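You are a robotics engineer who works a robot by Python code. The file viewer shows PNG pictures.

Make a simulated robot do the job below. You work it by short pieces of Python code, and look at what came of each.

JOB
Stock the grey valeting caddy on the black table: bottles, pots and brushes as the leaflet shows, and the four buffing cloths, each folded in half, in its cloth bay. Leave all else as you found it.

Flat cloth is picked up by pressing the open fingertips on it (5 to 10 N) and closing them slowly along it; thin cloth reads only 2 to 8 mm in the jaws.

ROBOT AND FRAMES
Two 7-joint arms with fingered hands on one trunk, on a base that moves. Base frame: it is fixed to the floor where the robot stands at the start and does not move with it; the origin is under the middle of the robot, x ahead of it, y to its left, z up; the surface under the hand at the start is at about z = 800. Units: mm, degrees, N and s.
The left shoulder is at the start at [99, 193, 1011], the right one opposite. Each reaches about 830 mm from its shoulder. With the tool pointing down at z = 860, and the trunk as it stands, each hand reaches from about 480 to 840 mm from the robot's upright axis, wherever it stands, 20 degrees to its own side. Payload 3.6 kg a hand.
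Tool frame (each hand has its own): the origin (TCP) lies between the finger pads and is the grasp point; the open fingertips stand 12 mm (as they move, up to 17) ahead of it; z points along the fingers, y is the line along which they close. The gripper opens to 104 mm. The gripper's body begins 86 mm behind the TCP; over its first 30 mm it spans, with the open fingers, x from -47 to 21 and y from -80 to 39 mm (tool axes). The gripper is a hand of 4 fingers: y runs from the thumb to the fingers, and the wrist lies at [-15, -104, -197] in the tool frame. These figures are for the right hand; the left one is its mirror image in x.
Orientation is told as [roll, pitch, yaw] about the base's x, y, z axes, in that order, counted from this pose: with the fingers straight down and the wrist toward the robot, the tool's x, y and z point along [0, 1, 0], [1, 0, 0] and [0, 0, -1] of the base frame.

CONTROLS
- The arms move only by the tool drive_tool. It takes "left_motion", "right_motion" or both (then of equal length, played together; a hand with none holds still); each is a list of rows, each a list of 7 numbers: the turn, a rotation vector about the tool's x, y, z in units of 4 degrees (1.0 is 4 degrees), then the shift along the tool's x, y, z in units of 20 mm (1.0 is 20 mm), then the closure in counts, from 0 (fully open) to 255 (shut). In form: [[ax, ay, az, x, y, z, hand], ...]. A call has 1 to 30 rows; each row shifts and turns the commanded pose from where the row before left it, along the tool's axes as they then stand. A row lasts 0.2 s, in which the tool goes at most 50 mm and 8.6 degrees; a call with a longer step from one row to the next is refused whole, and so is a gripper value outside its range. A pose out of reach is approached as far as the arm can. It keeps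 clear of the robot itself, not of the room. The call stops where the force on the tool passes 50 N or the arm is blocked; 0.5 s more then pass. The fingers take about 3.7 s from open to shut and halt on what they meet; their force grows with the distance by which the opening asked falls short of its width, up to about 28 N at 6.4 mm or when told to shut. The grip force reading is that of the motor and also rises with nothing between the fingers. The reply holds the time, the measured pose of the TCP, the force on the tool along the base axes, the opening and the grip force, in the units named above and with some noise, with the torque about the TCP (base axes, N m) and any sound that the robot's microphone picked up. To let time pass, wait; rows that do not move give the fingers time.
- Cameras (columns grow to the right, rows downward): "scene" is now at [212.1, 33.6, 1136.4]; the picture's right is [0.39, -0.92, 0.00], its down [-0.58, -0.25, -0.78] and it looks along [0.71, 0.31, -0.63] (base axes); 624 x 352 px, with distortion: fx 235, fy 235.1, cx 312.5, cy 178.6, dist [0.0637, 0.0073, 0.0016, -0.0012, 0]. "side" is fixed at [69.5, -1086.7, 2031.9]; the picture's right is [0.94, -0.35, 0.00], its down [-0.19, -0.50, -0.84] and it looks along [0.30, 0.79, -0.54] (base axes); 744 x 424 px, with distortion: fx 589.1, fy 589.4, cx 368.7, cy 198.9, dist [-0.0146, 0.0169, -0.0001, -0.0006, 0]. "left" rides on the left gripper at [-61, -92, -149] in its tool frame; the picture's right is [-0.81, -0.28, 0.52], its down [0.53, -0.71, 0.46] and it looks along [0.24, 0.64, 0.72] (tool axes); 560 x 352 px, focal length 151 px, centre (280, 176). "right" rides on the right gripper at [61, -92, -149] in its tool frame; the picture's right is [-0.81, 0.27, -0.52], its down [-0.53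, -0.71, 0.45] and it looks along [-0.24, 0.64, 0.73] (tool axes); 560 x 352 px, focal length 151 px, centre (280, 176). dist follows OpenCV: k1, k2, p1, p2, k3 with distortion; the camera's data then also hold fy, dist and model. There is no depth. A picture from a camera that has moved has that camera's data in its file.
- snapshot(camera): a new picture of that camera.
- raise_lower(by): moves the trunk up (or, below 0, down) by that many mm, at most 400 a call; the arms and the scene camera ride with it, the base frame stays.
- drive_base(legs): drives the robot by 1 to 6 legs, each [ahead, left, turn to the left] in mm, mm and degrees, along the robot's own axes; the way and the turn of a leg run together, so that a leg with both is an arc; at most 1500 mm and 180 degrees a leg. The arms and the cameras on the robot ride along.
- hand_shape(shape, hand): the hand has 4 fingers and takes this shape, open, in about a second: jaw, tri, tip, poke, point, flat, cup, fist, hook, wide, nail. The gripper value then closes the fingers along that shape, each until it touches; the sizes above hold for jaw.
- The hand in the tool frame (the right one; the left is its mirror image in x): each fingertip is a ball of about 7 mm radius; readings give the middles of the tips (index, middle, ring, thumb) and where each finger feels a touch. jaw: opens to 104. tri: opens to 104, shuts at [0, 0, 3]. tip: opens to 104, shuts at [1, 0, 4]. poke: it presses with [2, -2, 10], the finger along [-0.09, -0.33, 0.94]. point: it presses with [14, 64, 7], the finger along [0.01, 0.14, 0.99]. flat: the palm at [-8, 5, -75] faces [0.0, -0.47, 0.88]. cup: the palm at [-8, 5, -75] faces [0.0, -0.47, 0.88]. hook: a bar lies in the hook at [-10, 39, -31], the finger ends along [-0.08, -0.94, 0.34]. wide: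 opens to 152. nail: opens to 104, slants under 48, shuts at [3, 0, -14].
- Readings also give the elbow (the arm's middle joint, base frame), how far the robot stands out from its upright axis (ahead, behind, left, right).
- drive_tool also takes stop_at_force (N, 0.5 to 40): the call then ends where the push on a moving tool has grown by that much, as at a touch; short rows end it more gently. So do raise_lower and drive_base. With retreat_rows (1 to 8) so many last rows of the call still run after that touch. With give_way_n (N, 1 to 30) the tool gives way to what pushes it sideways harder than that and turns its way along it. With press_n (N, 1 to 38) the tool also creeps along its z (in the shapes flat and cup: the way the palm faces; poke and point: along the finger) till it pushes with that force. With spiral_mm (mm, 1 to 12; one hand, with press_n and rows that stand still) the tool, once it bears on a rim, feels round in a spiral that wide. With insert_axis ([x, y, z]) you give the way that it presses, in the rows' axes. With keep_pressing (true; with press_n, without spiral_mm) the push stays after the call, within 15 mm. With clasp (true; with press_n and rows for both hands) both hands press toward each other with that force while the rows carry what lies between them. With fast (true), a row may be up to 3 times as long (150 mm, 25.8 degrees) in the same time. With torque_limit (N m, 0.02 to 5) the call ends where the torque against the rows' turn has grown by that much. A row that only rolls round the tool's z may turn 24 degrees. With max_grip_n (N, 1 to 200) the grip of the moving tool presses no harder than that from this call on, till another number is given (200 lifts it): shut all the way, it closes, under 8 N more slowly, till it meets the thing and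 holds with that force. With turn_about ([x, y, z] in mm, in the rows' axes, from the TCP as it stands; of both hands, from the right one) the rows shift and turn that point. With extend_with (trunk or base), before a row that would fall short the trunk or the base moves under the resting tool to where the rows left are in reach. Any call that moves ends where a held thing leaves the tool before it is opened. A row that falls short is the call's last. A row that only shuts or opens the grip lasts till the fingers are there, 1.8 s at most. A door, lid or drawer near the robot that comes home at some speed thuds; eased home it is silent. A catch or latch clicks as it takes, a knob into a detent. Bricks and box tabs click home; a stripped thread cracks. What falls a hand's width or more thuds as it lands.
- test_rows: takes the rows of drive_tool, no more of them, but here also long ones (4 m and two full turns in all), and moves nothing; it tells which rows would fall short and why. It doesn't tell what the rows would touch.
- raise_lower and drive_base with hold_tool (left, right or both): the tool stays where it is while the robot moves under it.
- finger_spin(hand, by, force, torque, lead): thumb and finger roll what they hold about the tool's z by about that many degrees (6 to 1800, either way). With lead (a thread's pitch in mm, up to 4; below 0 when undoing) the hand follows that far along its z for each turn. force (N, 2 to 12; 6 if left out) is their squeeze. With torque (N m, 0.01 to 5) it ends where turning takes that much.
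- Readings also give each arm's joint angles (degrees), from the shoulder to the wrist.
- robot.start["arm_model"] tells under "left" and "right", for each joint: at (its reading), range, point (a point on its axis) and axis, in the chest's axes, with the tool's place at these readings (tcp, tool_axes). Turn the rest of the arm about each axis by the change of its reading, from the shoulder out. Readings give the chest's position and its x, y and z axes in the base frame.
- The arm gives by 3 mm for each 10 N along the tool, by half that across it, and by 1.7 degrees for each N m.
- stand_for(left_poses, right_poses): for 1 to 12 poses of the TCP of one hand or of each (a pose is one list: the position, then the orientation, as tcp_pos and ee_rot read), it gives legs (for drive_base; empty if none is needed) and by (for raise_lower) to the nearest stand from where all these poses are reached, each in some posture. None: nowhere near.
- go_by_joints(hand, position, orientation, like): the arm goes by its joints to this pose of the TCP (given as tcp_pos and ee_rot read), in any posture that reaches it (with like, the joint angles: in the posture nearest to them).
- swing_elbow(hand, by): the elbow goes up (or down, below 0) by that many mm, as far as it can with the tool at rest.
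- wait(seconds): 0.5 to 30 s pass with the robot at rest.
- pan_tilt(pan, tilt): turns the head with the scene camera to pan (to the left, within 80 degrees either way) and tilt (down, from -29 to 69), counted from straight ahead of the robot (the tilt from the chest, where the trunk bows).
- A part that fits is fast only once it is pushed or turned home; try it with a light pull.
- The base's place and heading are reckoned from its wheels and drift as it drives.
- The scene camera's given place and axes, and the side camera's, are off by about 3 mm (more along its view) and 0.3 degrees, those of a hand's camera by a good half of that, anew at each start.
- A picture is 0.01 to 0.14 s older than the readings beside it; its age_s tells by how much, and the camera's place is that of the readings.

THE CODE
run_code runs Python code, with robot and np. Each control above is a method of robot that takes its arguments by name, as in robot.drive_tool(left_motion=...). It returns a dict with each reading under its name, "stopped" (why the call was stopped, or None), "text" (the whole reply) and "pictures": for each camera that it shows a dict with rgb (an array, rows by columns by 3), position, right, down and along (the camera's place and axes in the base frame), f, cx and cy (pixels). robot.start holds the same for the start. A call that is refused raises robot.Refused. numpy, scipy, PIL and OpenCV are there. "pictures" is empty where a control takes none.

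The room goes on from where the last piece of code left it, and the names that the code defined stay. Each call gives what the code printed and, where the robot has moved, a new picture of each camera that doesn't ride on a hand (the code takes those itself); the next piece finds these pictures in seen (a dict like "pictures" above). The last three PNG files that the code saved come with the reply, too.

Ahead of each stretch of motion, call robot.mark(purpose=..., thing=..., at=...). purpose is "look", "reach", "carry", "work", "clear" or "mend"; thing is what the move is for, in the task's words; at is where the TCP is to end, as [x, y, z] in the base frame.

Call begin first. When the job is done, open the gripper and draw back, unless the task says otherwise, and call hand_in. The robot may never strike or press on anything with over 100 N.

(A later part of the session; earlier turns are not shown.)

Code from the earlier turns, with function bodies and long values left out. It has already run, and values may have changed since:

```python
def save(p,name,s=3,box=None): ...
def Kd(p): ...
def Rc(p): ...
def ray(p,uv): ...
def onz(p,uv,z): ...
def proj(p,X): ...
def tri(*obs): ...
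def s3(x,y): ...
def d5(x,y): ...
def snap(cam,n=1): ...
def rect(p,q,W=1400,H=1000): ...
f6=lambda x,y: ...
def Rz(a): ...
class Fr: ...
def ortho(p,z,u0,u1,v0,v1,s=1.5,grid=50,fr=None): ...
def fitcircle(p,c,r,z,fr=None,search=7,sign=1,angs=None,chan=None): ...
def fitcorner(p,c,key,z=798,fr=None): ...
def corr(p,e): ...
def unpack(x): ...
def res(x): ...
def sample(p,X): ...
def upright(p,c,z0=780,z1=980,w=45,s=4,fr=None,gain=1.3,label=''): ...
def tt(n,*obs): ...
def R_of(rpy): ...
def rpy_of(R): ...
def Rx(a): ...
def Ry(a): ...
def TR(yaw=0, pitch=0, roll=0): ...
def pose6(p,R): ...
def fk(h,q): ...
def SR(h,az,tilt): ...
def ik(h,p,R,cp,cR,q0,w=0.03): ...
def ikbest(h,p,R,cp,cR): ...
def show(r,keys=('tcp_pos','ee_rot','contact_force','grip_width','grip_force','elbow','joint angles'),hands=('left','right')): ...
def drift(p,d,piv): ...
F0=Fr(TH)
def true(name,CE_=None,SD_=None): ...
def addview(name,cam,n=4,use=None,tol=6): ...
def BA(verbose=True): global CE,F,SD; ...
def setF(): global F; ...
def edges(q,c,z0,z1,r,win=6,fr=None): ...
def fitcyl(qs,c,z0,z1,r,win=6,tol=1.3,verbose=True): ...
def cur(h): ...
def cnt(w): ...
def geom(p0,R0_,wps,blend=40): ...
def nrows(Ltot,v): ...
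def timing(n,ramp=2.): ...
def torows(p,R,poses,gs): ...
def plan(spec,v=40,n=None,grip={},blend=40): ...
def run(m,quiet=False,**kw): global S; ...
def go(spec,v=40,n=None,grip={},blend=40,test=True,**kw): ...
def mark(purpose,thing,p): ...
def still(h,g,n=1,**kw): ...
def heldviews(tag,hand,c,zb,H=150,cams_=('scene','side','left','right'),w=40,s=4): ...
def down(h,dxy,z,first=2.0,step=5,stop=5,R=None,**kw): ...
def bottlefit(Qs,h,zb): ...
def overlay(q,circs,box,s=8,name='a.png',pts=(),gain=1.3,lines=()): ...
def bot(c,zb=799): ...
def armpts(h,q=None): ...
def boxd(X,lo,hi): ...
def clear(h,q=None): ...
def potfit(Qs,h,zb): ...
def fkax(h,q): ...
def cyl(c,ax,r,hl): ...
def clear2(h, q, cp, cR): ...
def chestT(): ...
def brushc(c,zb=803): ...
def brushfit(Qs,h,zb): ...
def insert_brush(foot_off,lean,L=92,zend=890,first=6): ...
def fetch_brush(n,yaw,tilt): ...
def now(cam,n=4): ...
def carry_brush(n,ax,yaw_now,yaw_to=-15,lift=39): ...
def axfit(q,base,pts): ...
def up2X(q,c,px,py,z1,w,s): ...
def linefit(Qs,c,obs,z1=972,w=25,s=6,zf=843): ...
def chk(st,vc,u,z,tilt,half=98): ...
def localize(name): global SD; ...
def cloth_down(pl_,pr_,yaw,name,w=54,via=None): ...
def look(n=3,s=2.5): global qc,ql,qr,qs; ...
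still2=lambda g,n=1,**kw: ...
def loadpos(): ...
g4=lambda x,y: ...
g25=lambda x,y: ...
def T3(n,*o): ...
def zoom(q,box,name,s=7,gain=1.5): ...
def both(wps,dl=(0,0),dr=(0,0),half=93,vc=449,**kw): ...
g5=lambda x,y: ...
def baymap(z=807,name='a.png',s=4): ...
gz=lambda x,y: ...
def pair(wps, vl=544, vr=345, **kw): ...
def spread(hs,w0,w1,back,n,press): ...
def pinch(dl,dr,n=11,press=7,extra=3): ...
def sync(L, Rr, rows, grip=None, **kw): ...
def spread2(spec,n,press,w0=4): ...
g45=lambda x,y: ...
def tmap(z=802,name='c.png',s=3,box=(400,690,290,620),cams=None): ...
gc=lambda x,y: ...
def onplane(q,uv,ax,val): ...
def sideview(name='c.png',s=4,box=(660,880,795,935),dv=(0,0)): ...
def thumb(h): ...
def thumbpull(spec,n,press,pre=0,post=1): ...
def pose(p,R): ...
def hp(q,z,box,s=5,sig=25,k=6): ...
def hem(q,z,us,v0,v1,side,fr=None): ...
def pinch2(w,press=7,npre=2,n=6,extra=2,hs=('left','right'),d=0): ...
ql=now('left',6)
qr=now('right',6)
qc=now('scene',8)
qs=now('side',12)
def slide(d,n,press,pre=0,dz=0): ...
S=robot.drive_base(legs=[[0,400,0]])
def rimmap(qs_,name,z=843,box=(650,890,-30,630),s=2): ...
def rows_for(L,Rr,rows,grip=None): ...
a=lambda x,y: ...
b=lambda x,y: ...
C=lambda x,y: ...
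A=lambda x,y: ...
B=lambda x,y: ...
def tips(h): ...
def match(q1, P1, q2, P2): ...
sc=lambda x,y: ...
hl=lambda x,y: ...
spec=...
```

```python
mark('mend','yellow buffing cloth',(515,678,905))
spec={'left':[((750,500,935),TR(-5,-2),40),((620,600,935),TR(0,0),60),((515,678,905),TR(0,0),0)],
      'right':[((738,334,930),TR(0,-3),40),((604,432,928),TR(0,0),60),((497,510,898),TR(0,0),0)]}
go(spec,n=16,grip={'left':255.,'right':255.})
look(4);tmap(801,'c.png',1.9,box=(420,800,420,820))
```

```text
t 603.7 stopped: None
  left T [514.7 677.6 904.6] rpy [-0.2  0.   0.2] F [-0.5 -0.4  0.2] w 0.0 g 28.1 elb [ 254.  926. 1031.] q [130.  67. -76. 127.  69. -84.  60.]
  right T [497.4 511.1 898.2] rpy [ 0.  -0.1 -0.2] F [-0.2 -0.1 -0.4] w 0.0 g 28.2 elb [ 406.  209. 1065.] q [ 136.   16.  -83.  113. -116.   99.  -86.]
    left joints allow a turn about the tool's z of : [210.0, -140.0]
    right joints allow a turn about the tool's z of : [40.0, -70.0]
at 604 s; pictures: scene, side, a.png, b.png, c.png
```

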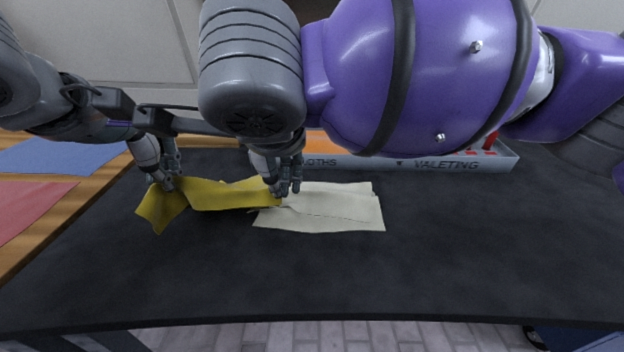

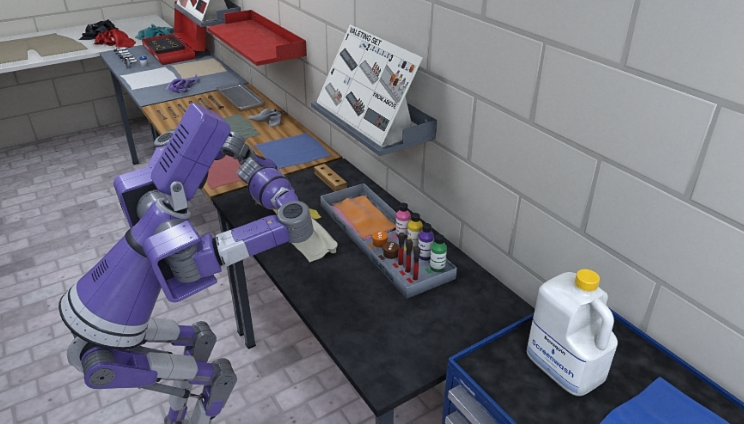

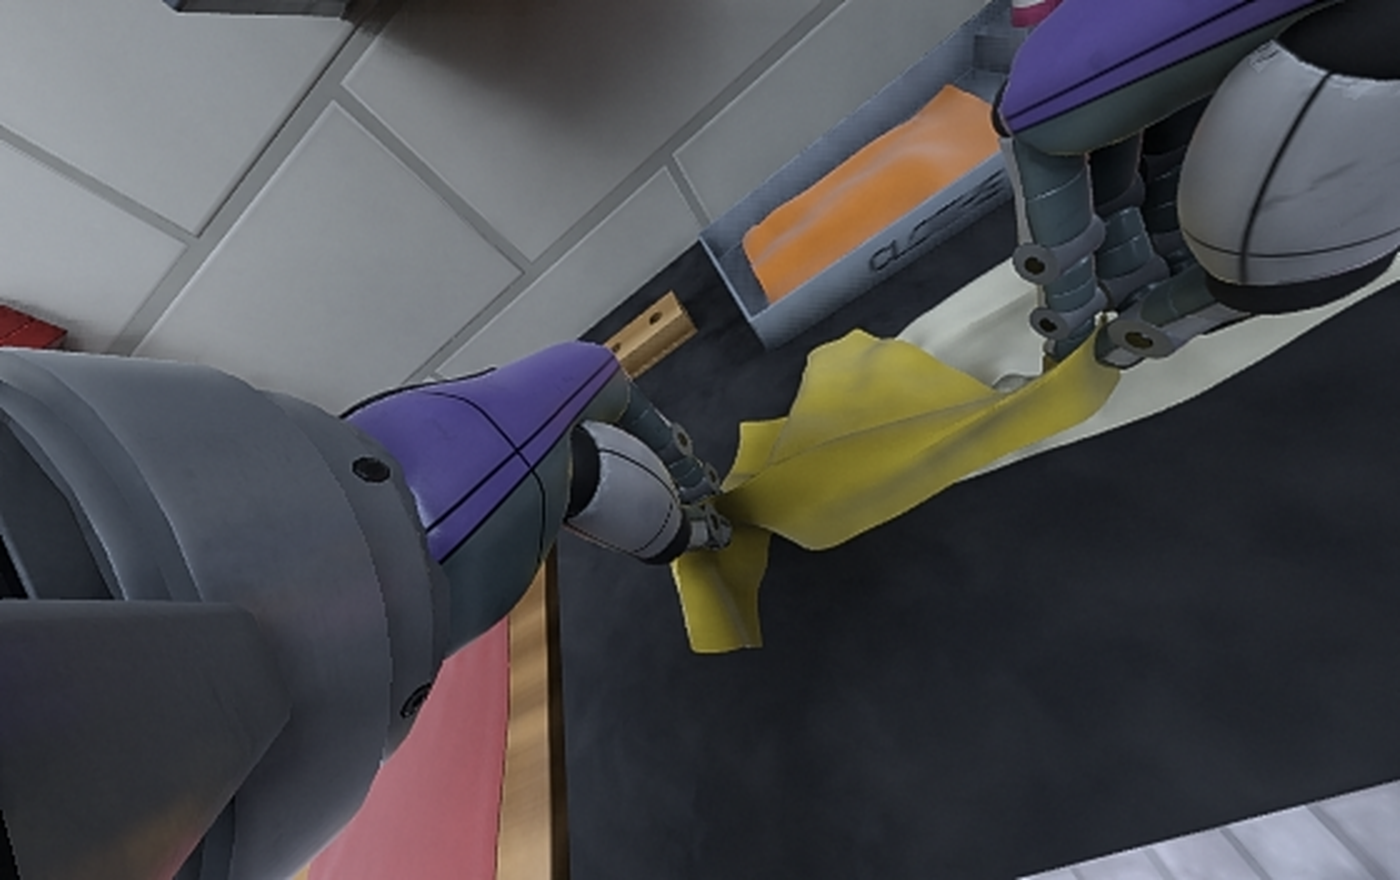

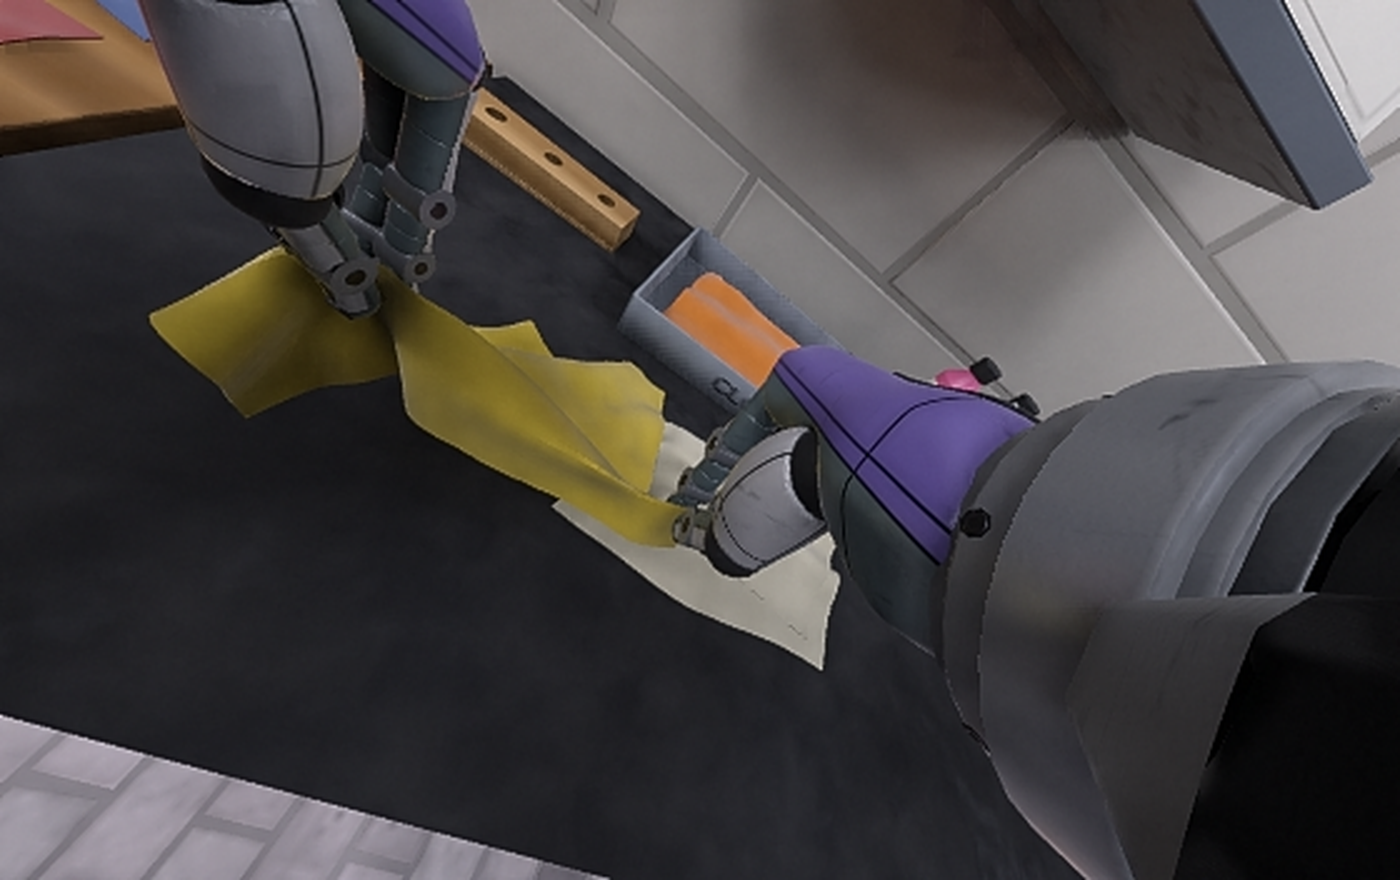

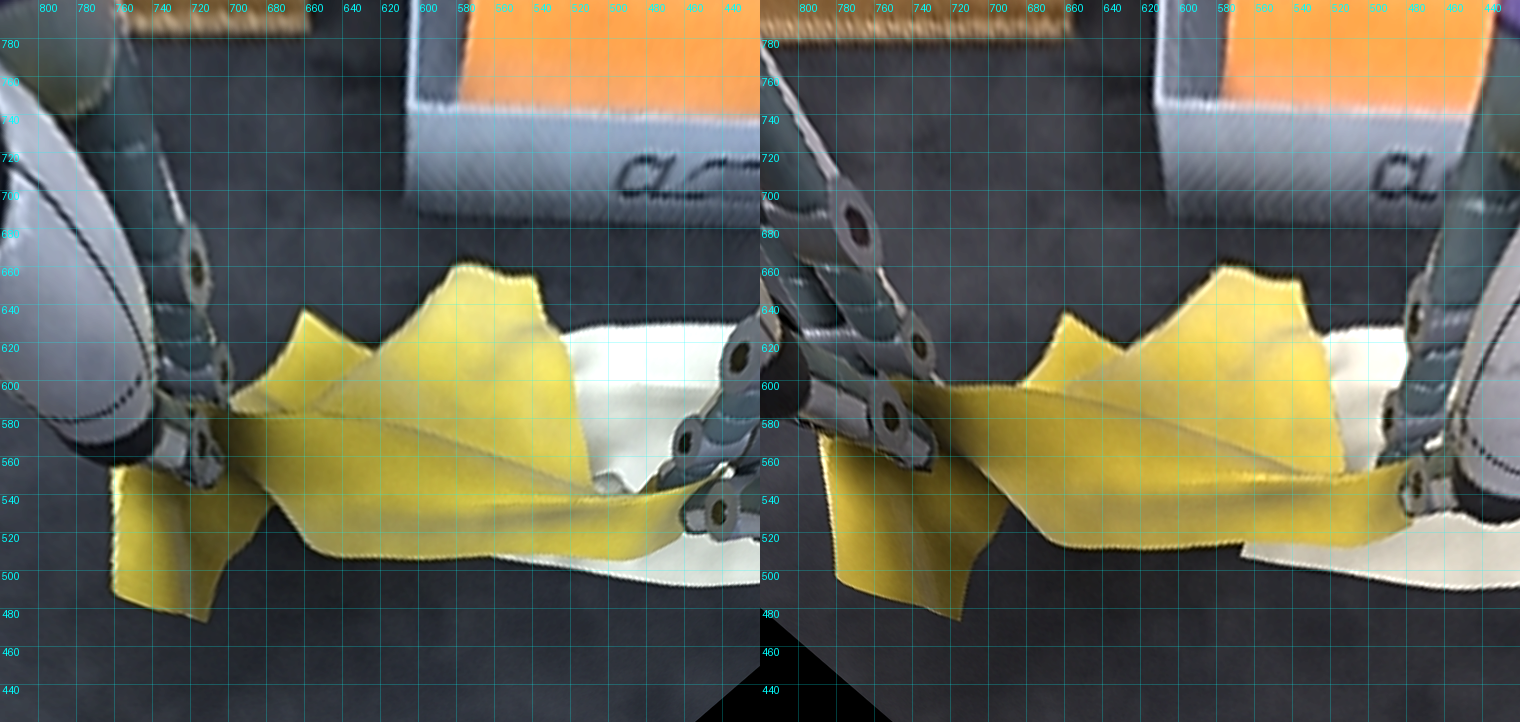

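```python
mark('mend','yellow buffing cloth',(550,628,828))
sync([((520,668,882),0),((550,628,828),0)],[((503,500,885),0),((530,458,862),0)],[3,6])
look(4);tmap(801,'c.png',2.4,box=(420,720,470,790))
```

```text
t 606.3 stopped: None
  left T [549.7 627.8 828.2] rpy [-0.1  0.   0.2] F [-1.2 -2.4  1.1] w 0.0 g 28.2 elb [ 302.  894. 1005.] q [123.  56. -83. 122.  56. -79.  68.]
  right T [530.  458.4 861.4] rpy [ 0.  -0.1  0.4] F [ 0.2  2.3 -1. ] w 0.0 g 28.4 elb [ 394.  155. 1039.] q [ 132.   26.  -86.  115. -121.   92.  -93.]
    left joints allow a turn about the tool's z of : [210.0, -120.0]
    right joints allow a turn about the tool's z of : [290.0, -60.0]
at 606 s; pictures: scene, side, a.png, b.png, c.png
```

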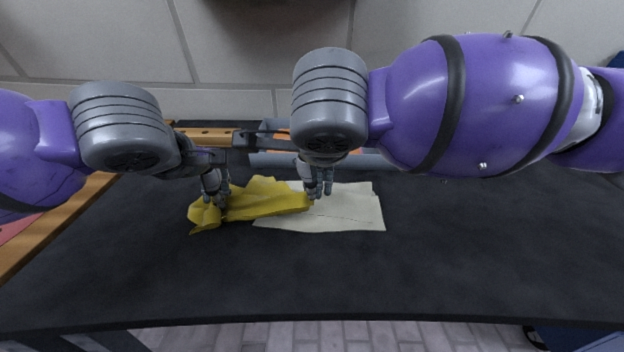

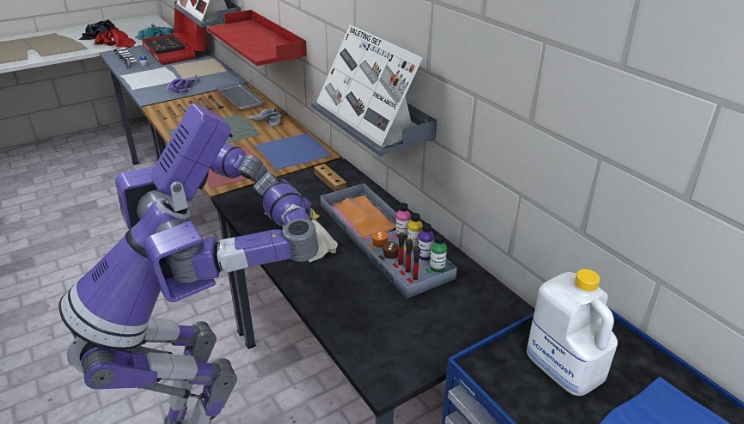

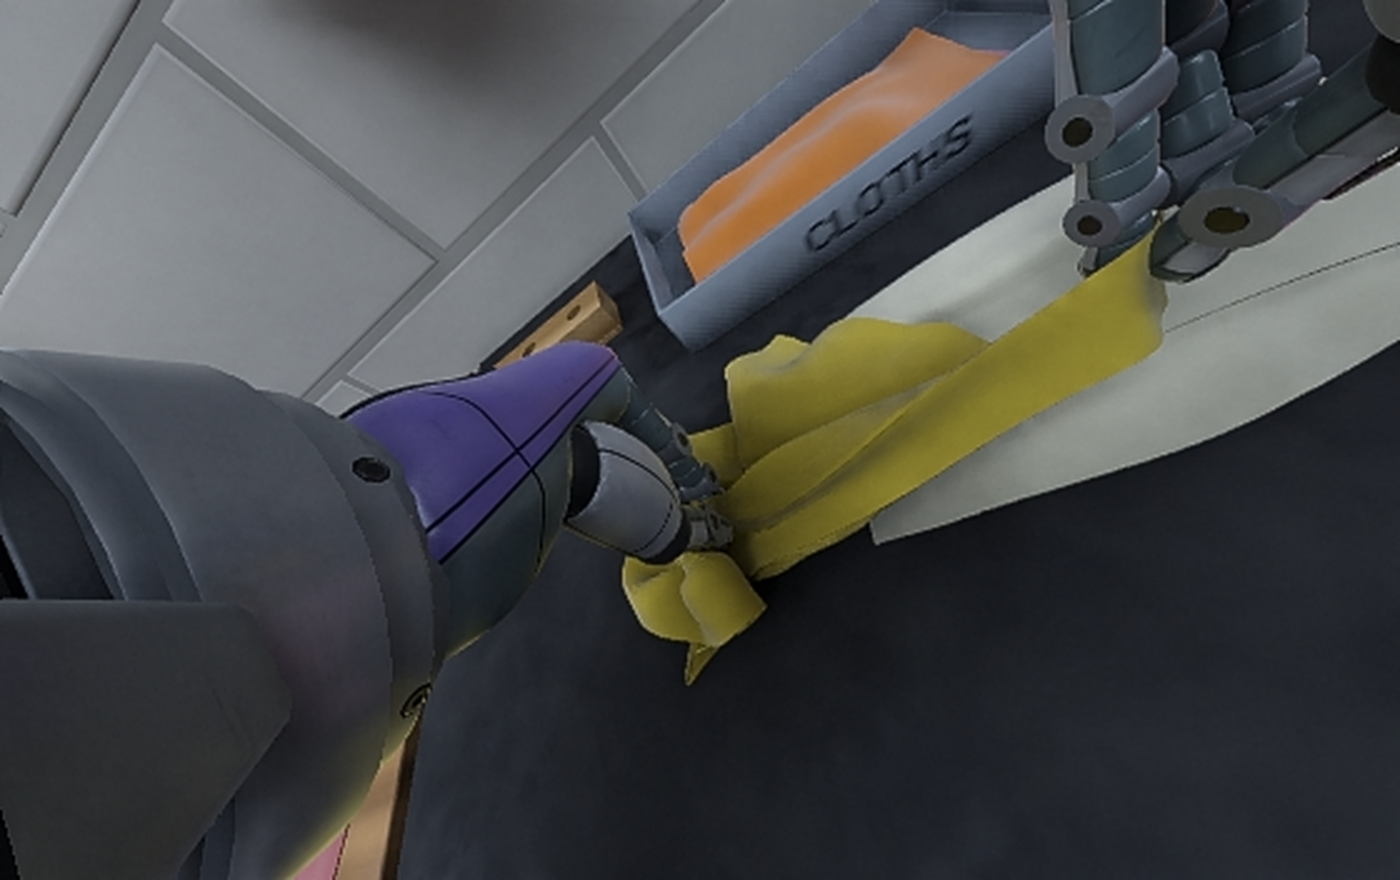

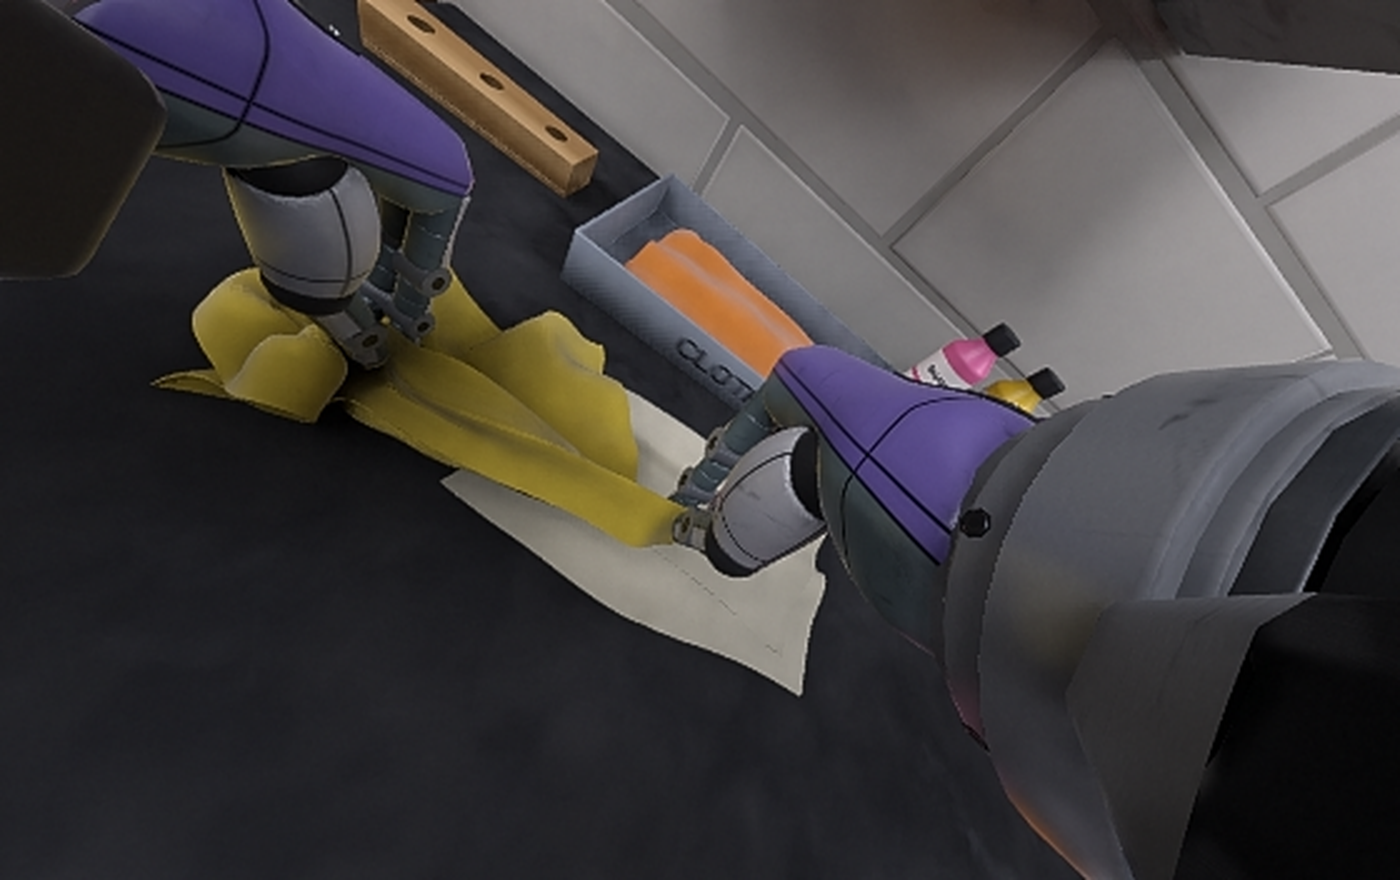

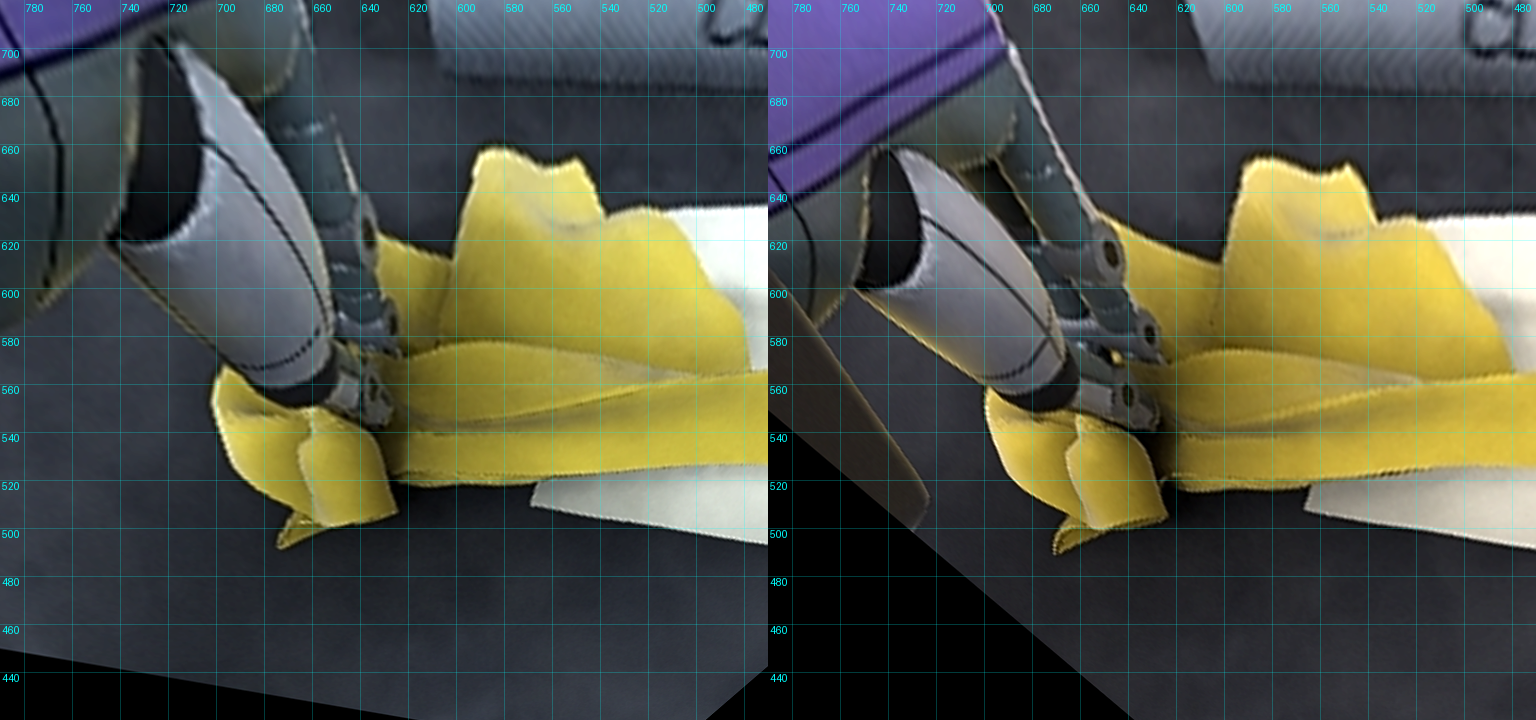

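```python
mark('mend','yellow buffing cloth',(540,650,885))
sync([((550,626,830),0),((550,628,850),0),((540,650,885),0)],[((530,461,862),0),((528,455,862),0),((505,410,870),0)],[4,2,4],grip={'left':([0,1,10],[cnt(30),cnt(30),cnt(40)]),'right':255.})
look(4);tmap(801,'c.png',2.4,box=(420,720,430,750))
```

```text
t 609.2 stopped: None
  left T [540.6 650.6 884.9] rpy [ 0.4  0.  -0.3] F [-0.9 -0.2  0.4] w 39.7 g 0.1 elb [ 286.  906. 1029.] q [130.  60. -80. 123.  65. -83.  63.]
  right T [505.2 409.3 870.5] rpy [ 0.1  0.3 -0. ] F [ 0.1 -0.  -0.2] w 0.0 g 28.2 elb [ 370.  108. 1041.] q [ 132.   36.  -84.  125. -119.   93.  -93.]
    left joints allow a turn about the tool's z of : [210.0, -140.0]
    right joints allow a turn about the tool's z of : [290.0, -60.0]
at 609 s; pictures: scene, side, a.png, b.png, c.png
```

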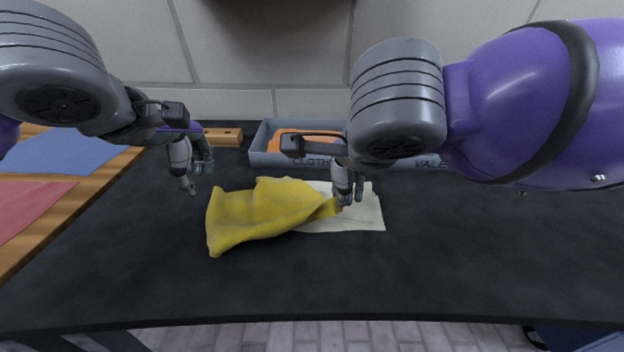

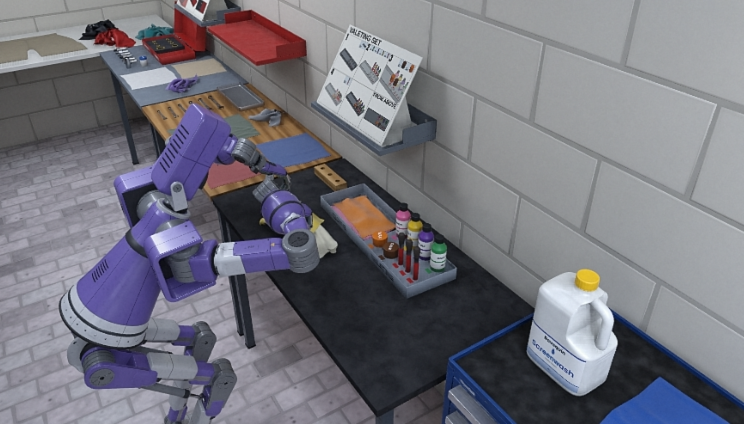

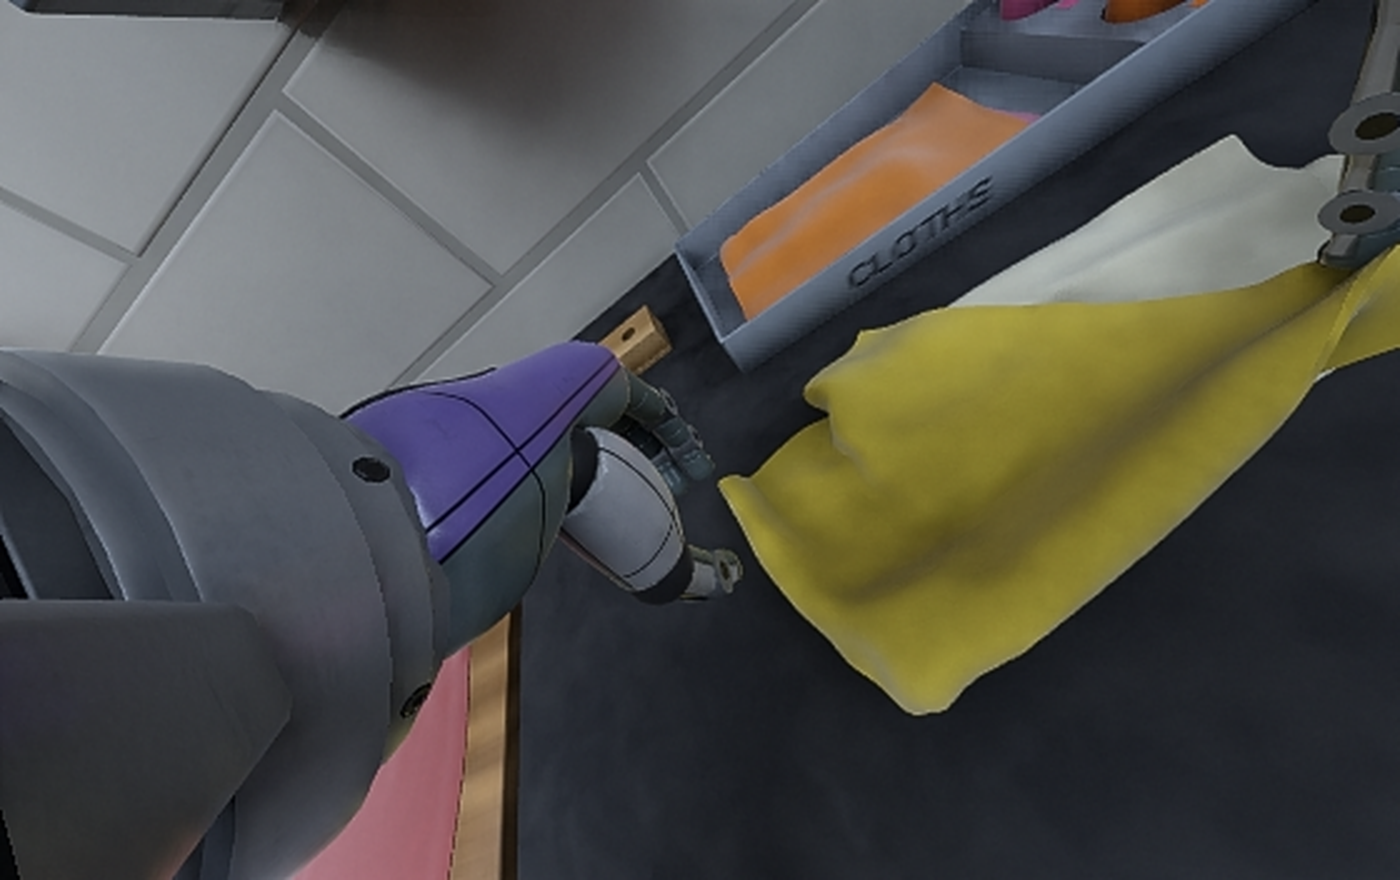

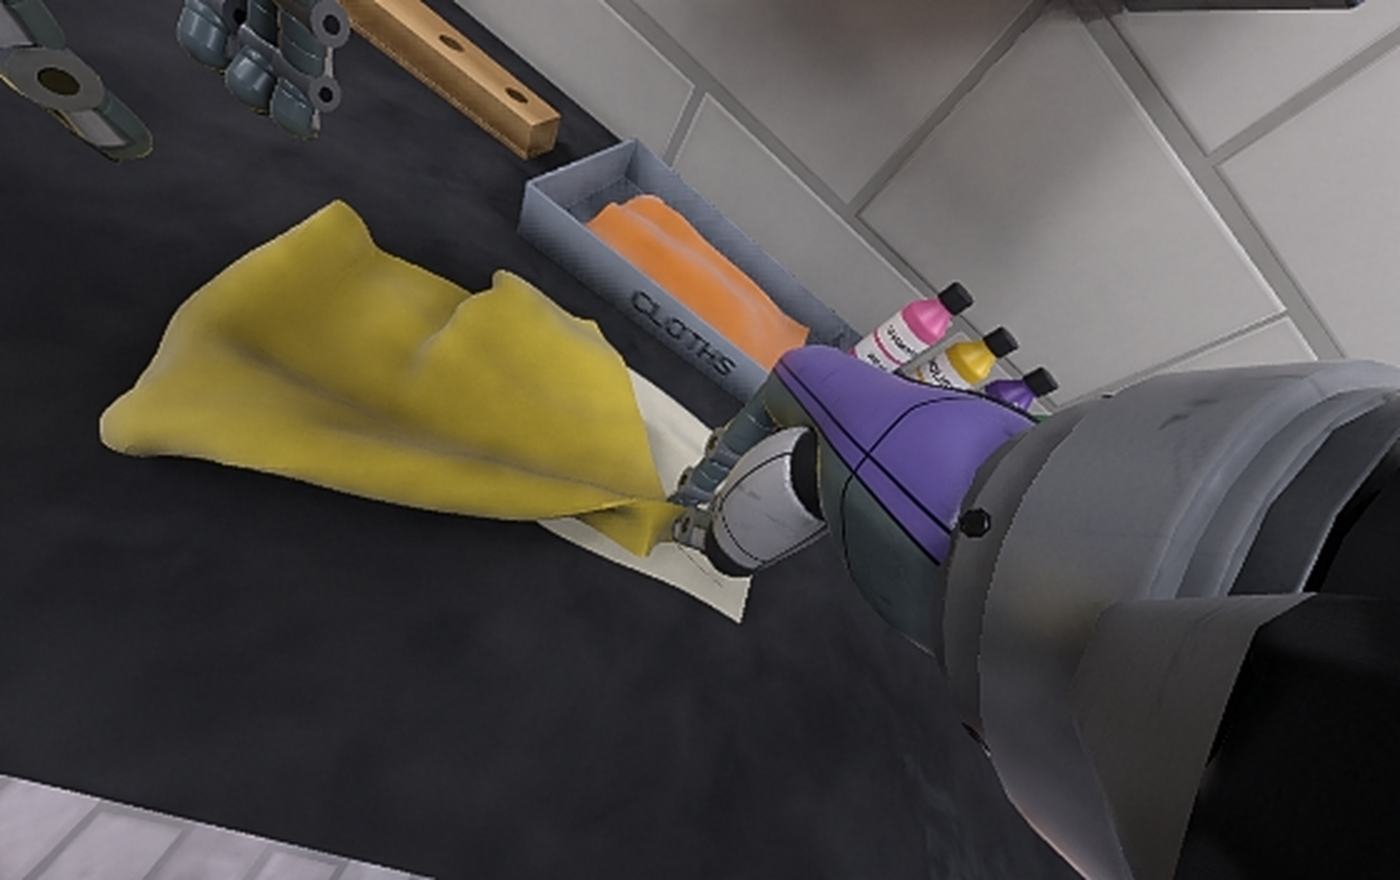

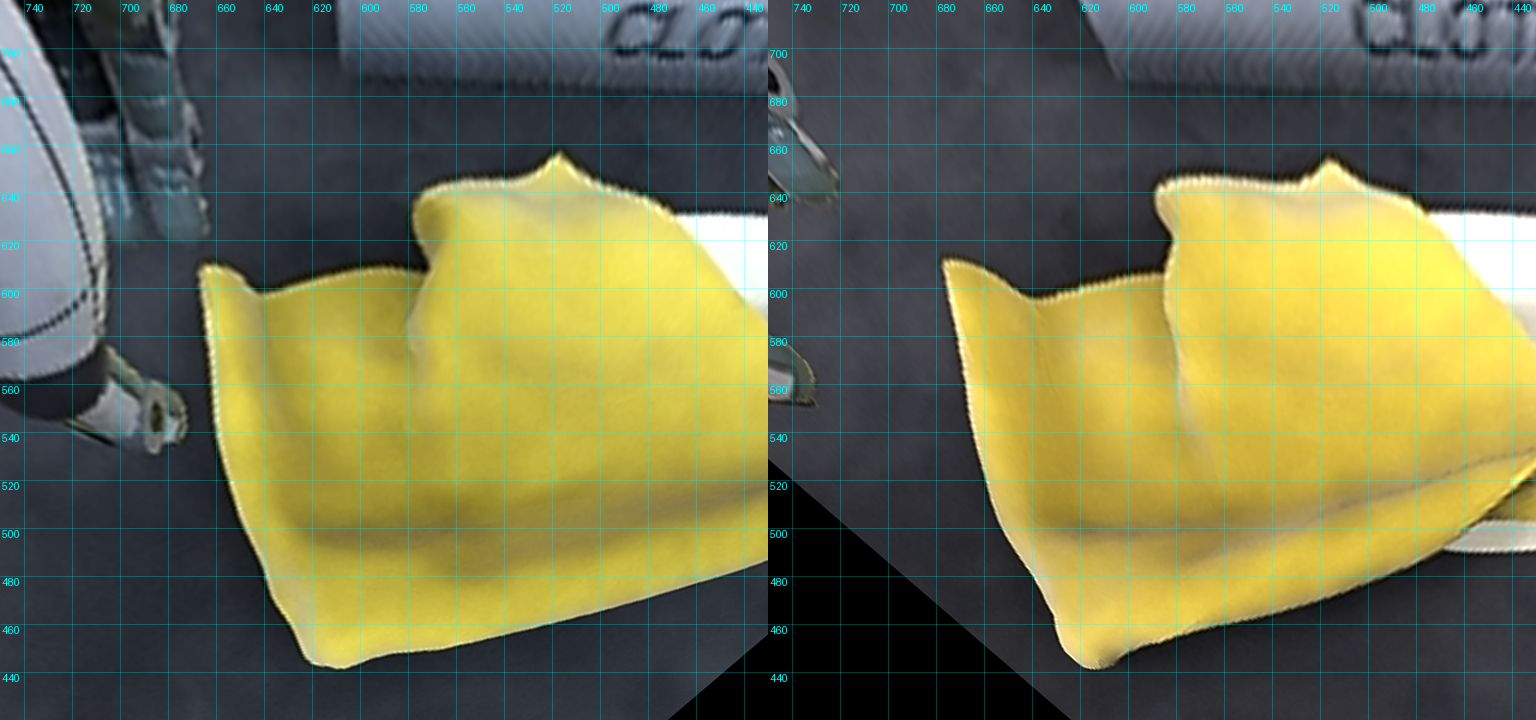

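```python
mark('mend','yellow buffing cloth',(560,470,1140))
spec={'right':[((530,450,980),TR(0,-10),60),((560,470,1140),TR(0,-25),0)],'left':[((535,680,895),TR(0,0),0)]}
print(robot.test_rows(**plan(spec,n=12))['text'][:300])
go(spec,n=12,grip={'right':255.})
look(4);save(qc,'c.png',2.2)
```

```text
every row is in reach
left fingertips at the last pose, as now bent (base frame): [[415.0, 771.0, 890.0], [412.0, 788.0, 890.0], [409.0, 805.0, 893.0], [361.0, 767.0, 891.0]]
right fingertips at the last pose, as now bent (base frame): [[456.0, 580.0, 1138.0], [449.0, 561.0, 1137.0], [459.0, 544.0, 
t 612.1 stopped: None
  right T [ 559.7  469.9 1140. ] rpy [ -0.1 -25.   -0.1] F [-0.5  0.  -0.7] w 0.0 g 28.3 elb [ 359.  185. 1174.] q [ 158.   20.  -75.  101. -119.   98. -105.]
  left T [534.7 679.1 894.3] rpy [-0.2  0.1  0.2] F [-0.7 -0.2  0.3] w 39.7 g 0.0 elb [ 262.  922. 1029.] q [130.  65. -78. 123.  68. -82.  58.]
    left joints allow a turn about the tool's z of : [200.0, -140.0]
    right joints allow a turn about the tool's z of : [40.0, -50.0]
at 615 s; pictures: scene, side, a.png, b.png, c.png
```

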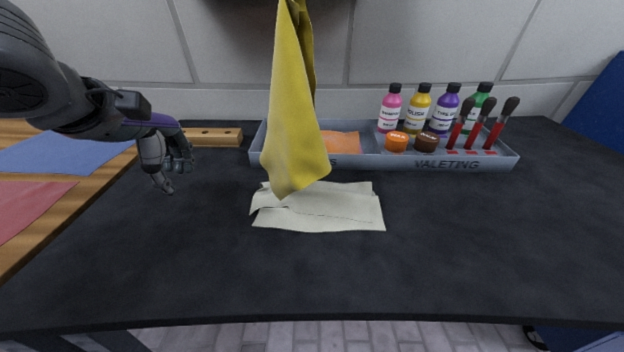

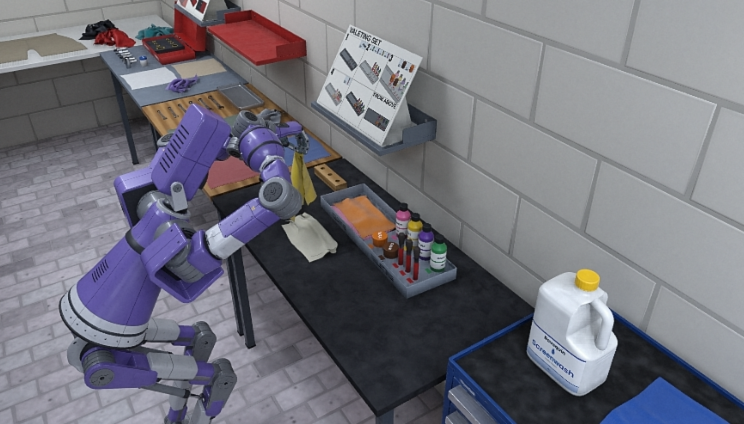

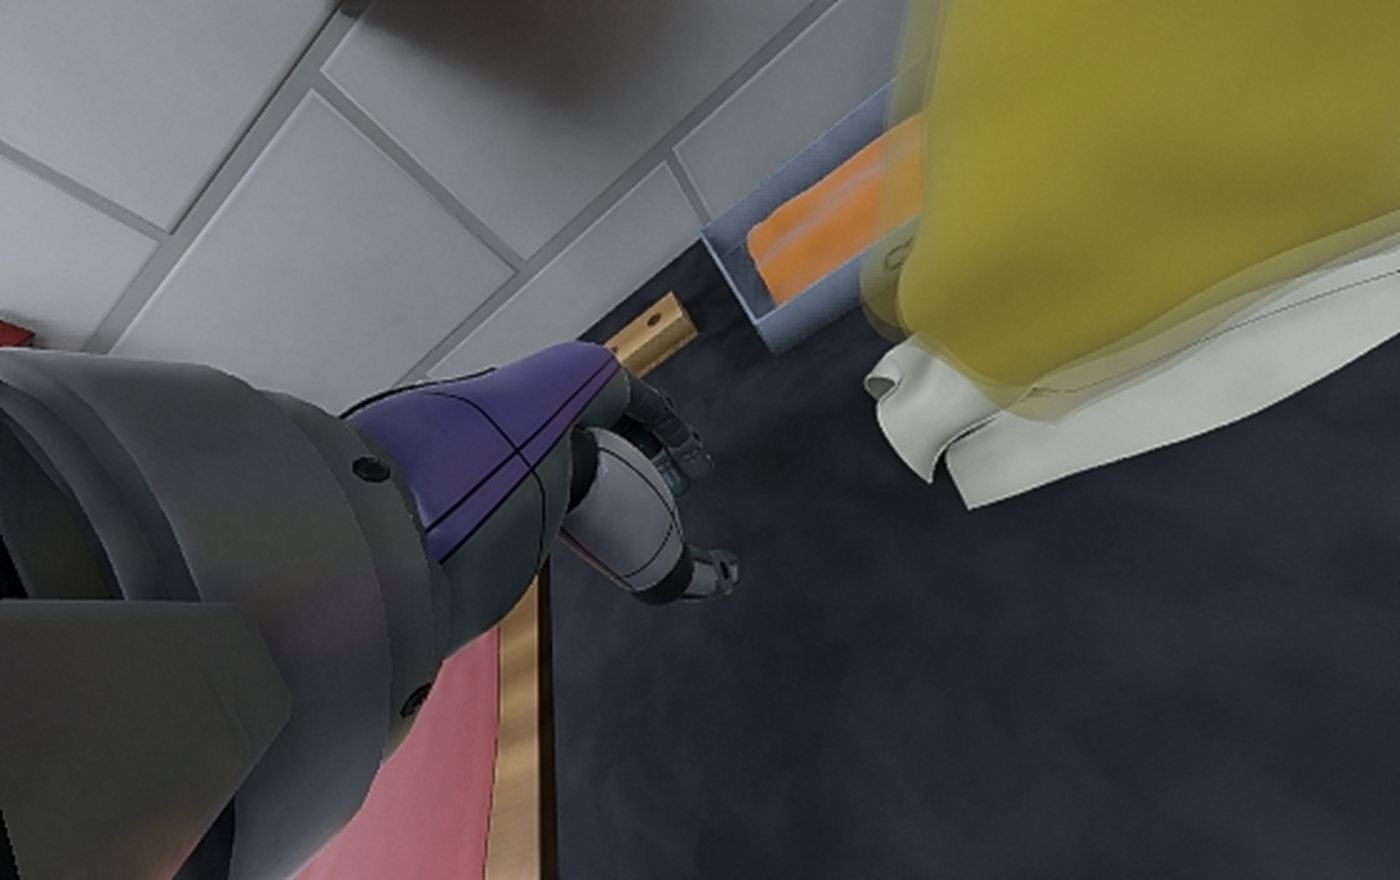

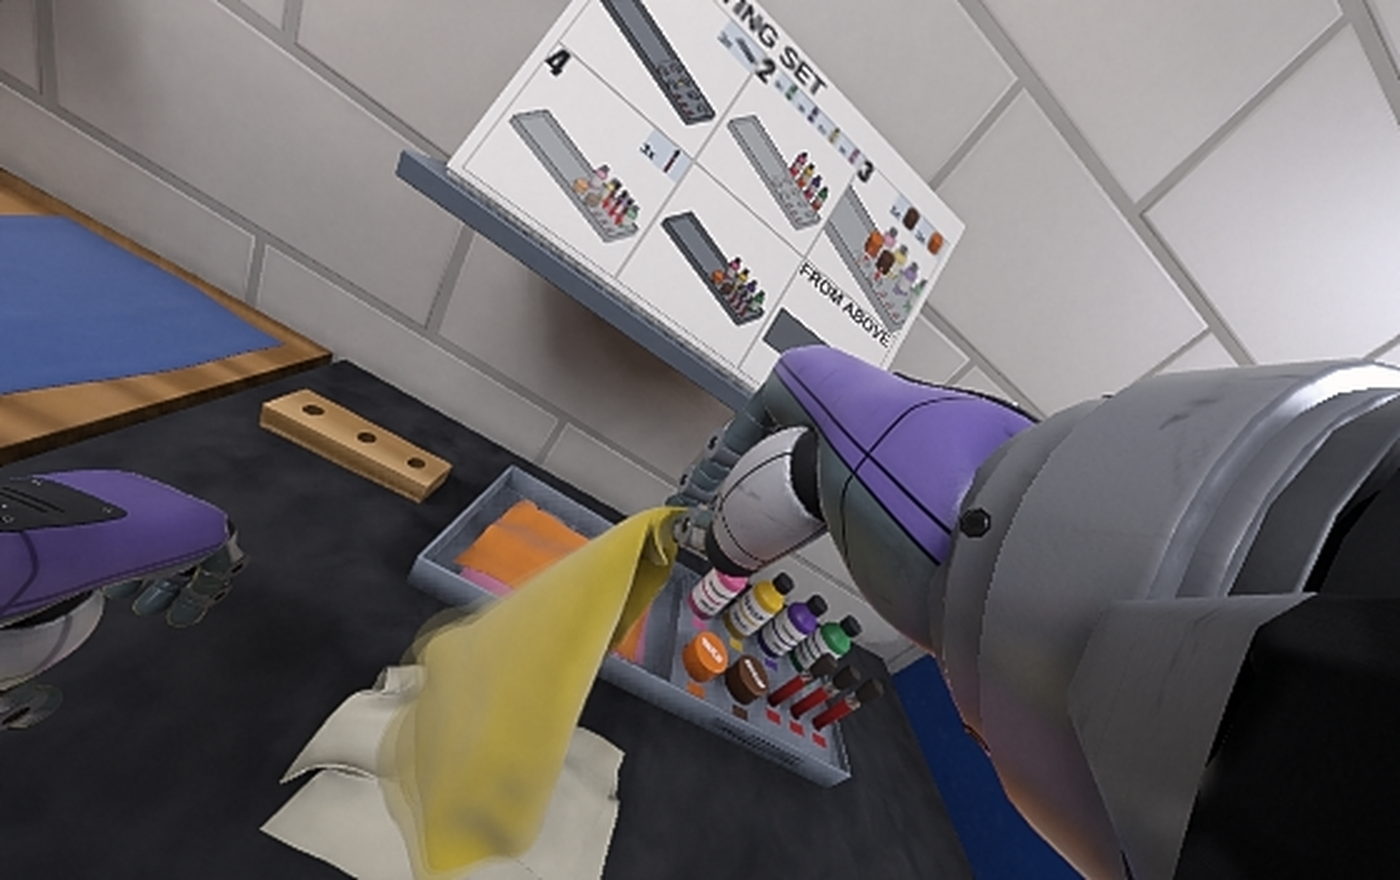

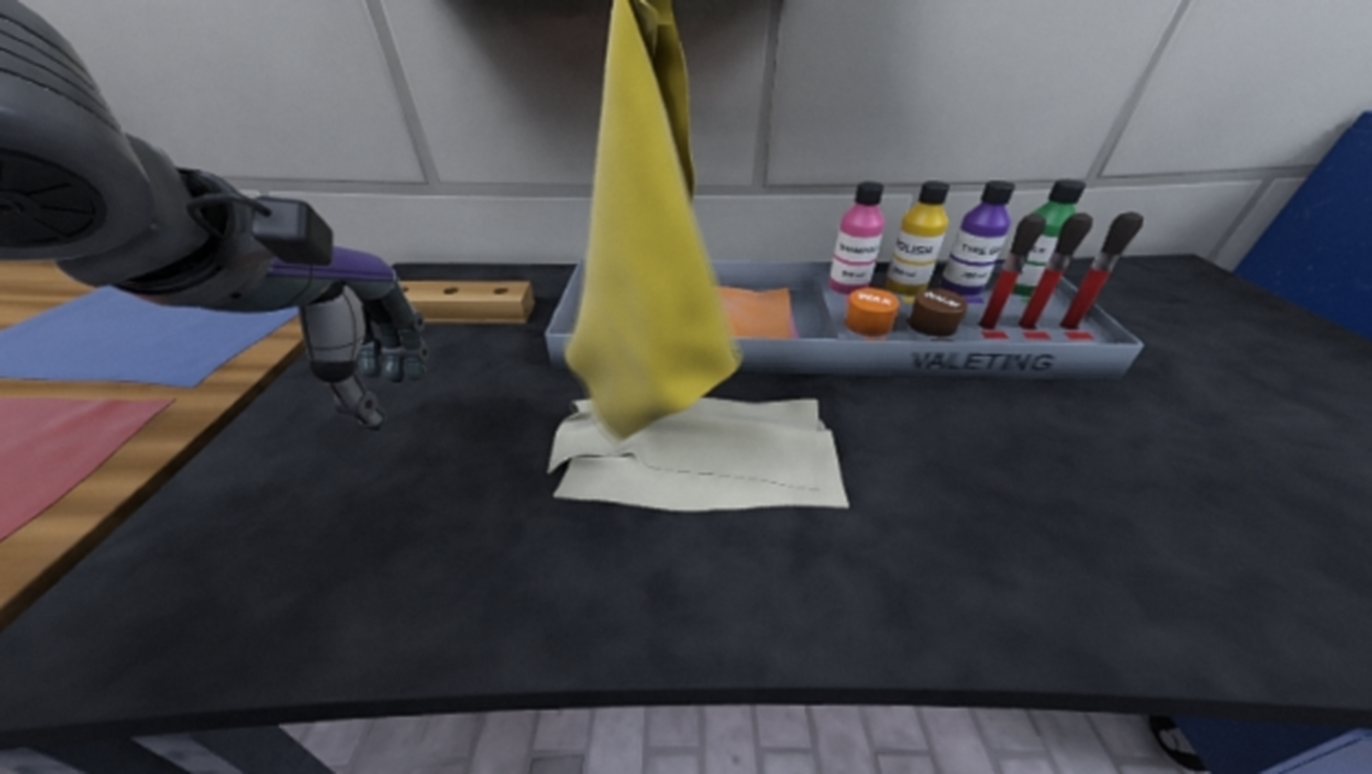

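```python
look(3)
zoom(qs,(275,135,345,225),'a.png',11,1.5);zoom(qc,(235,0,365,215),'c.png',5,1.5);save(ql,'b.png',2.2)
```

```text
at 617 s; pictures: a.png, c.png, b.png
```

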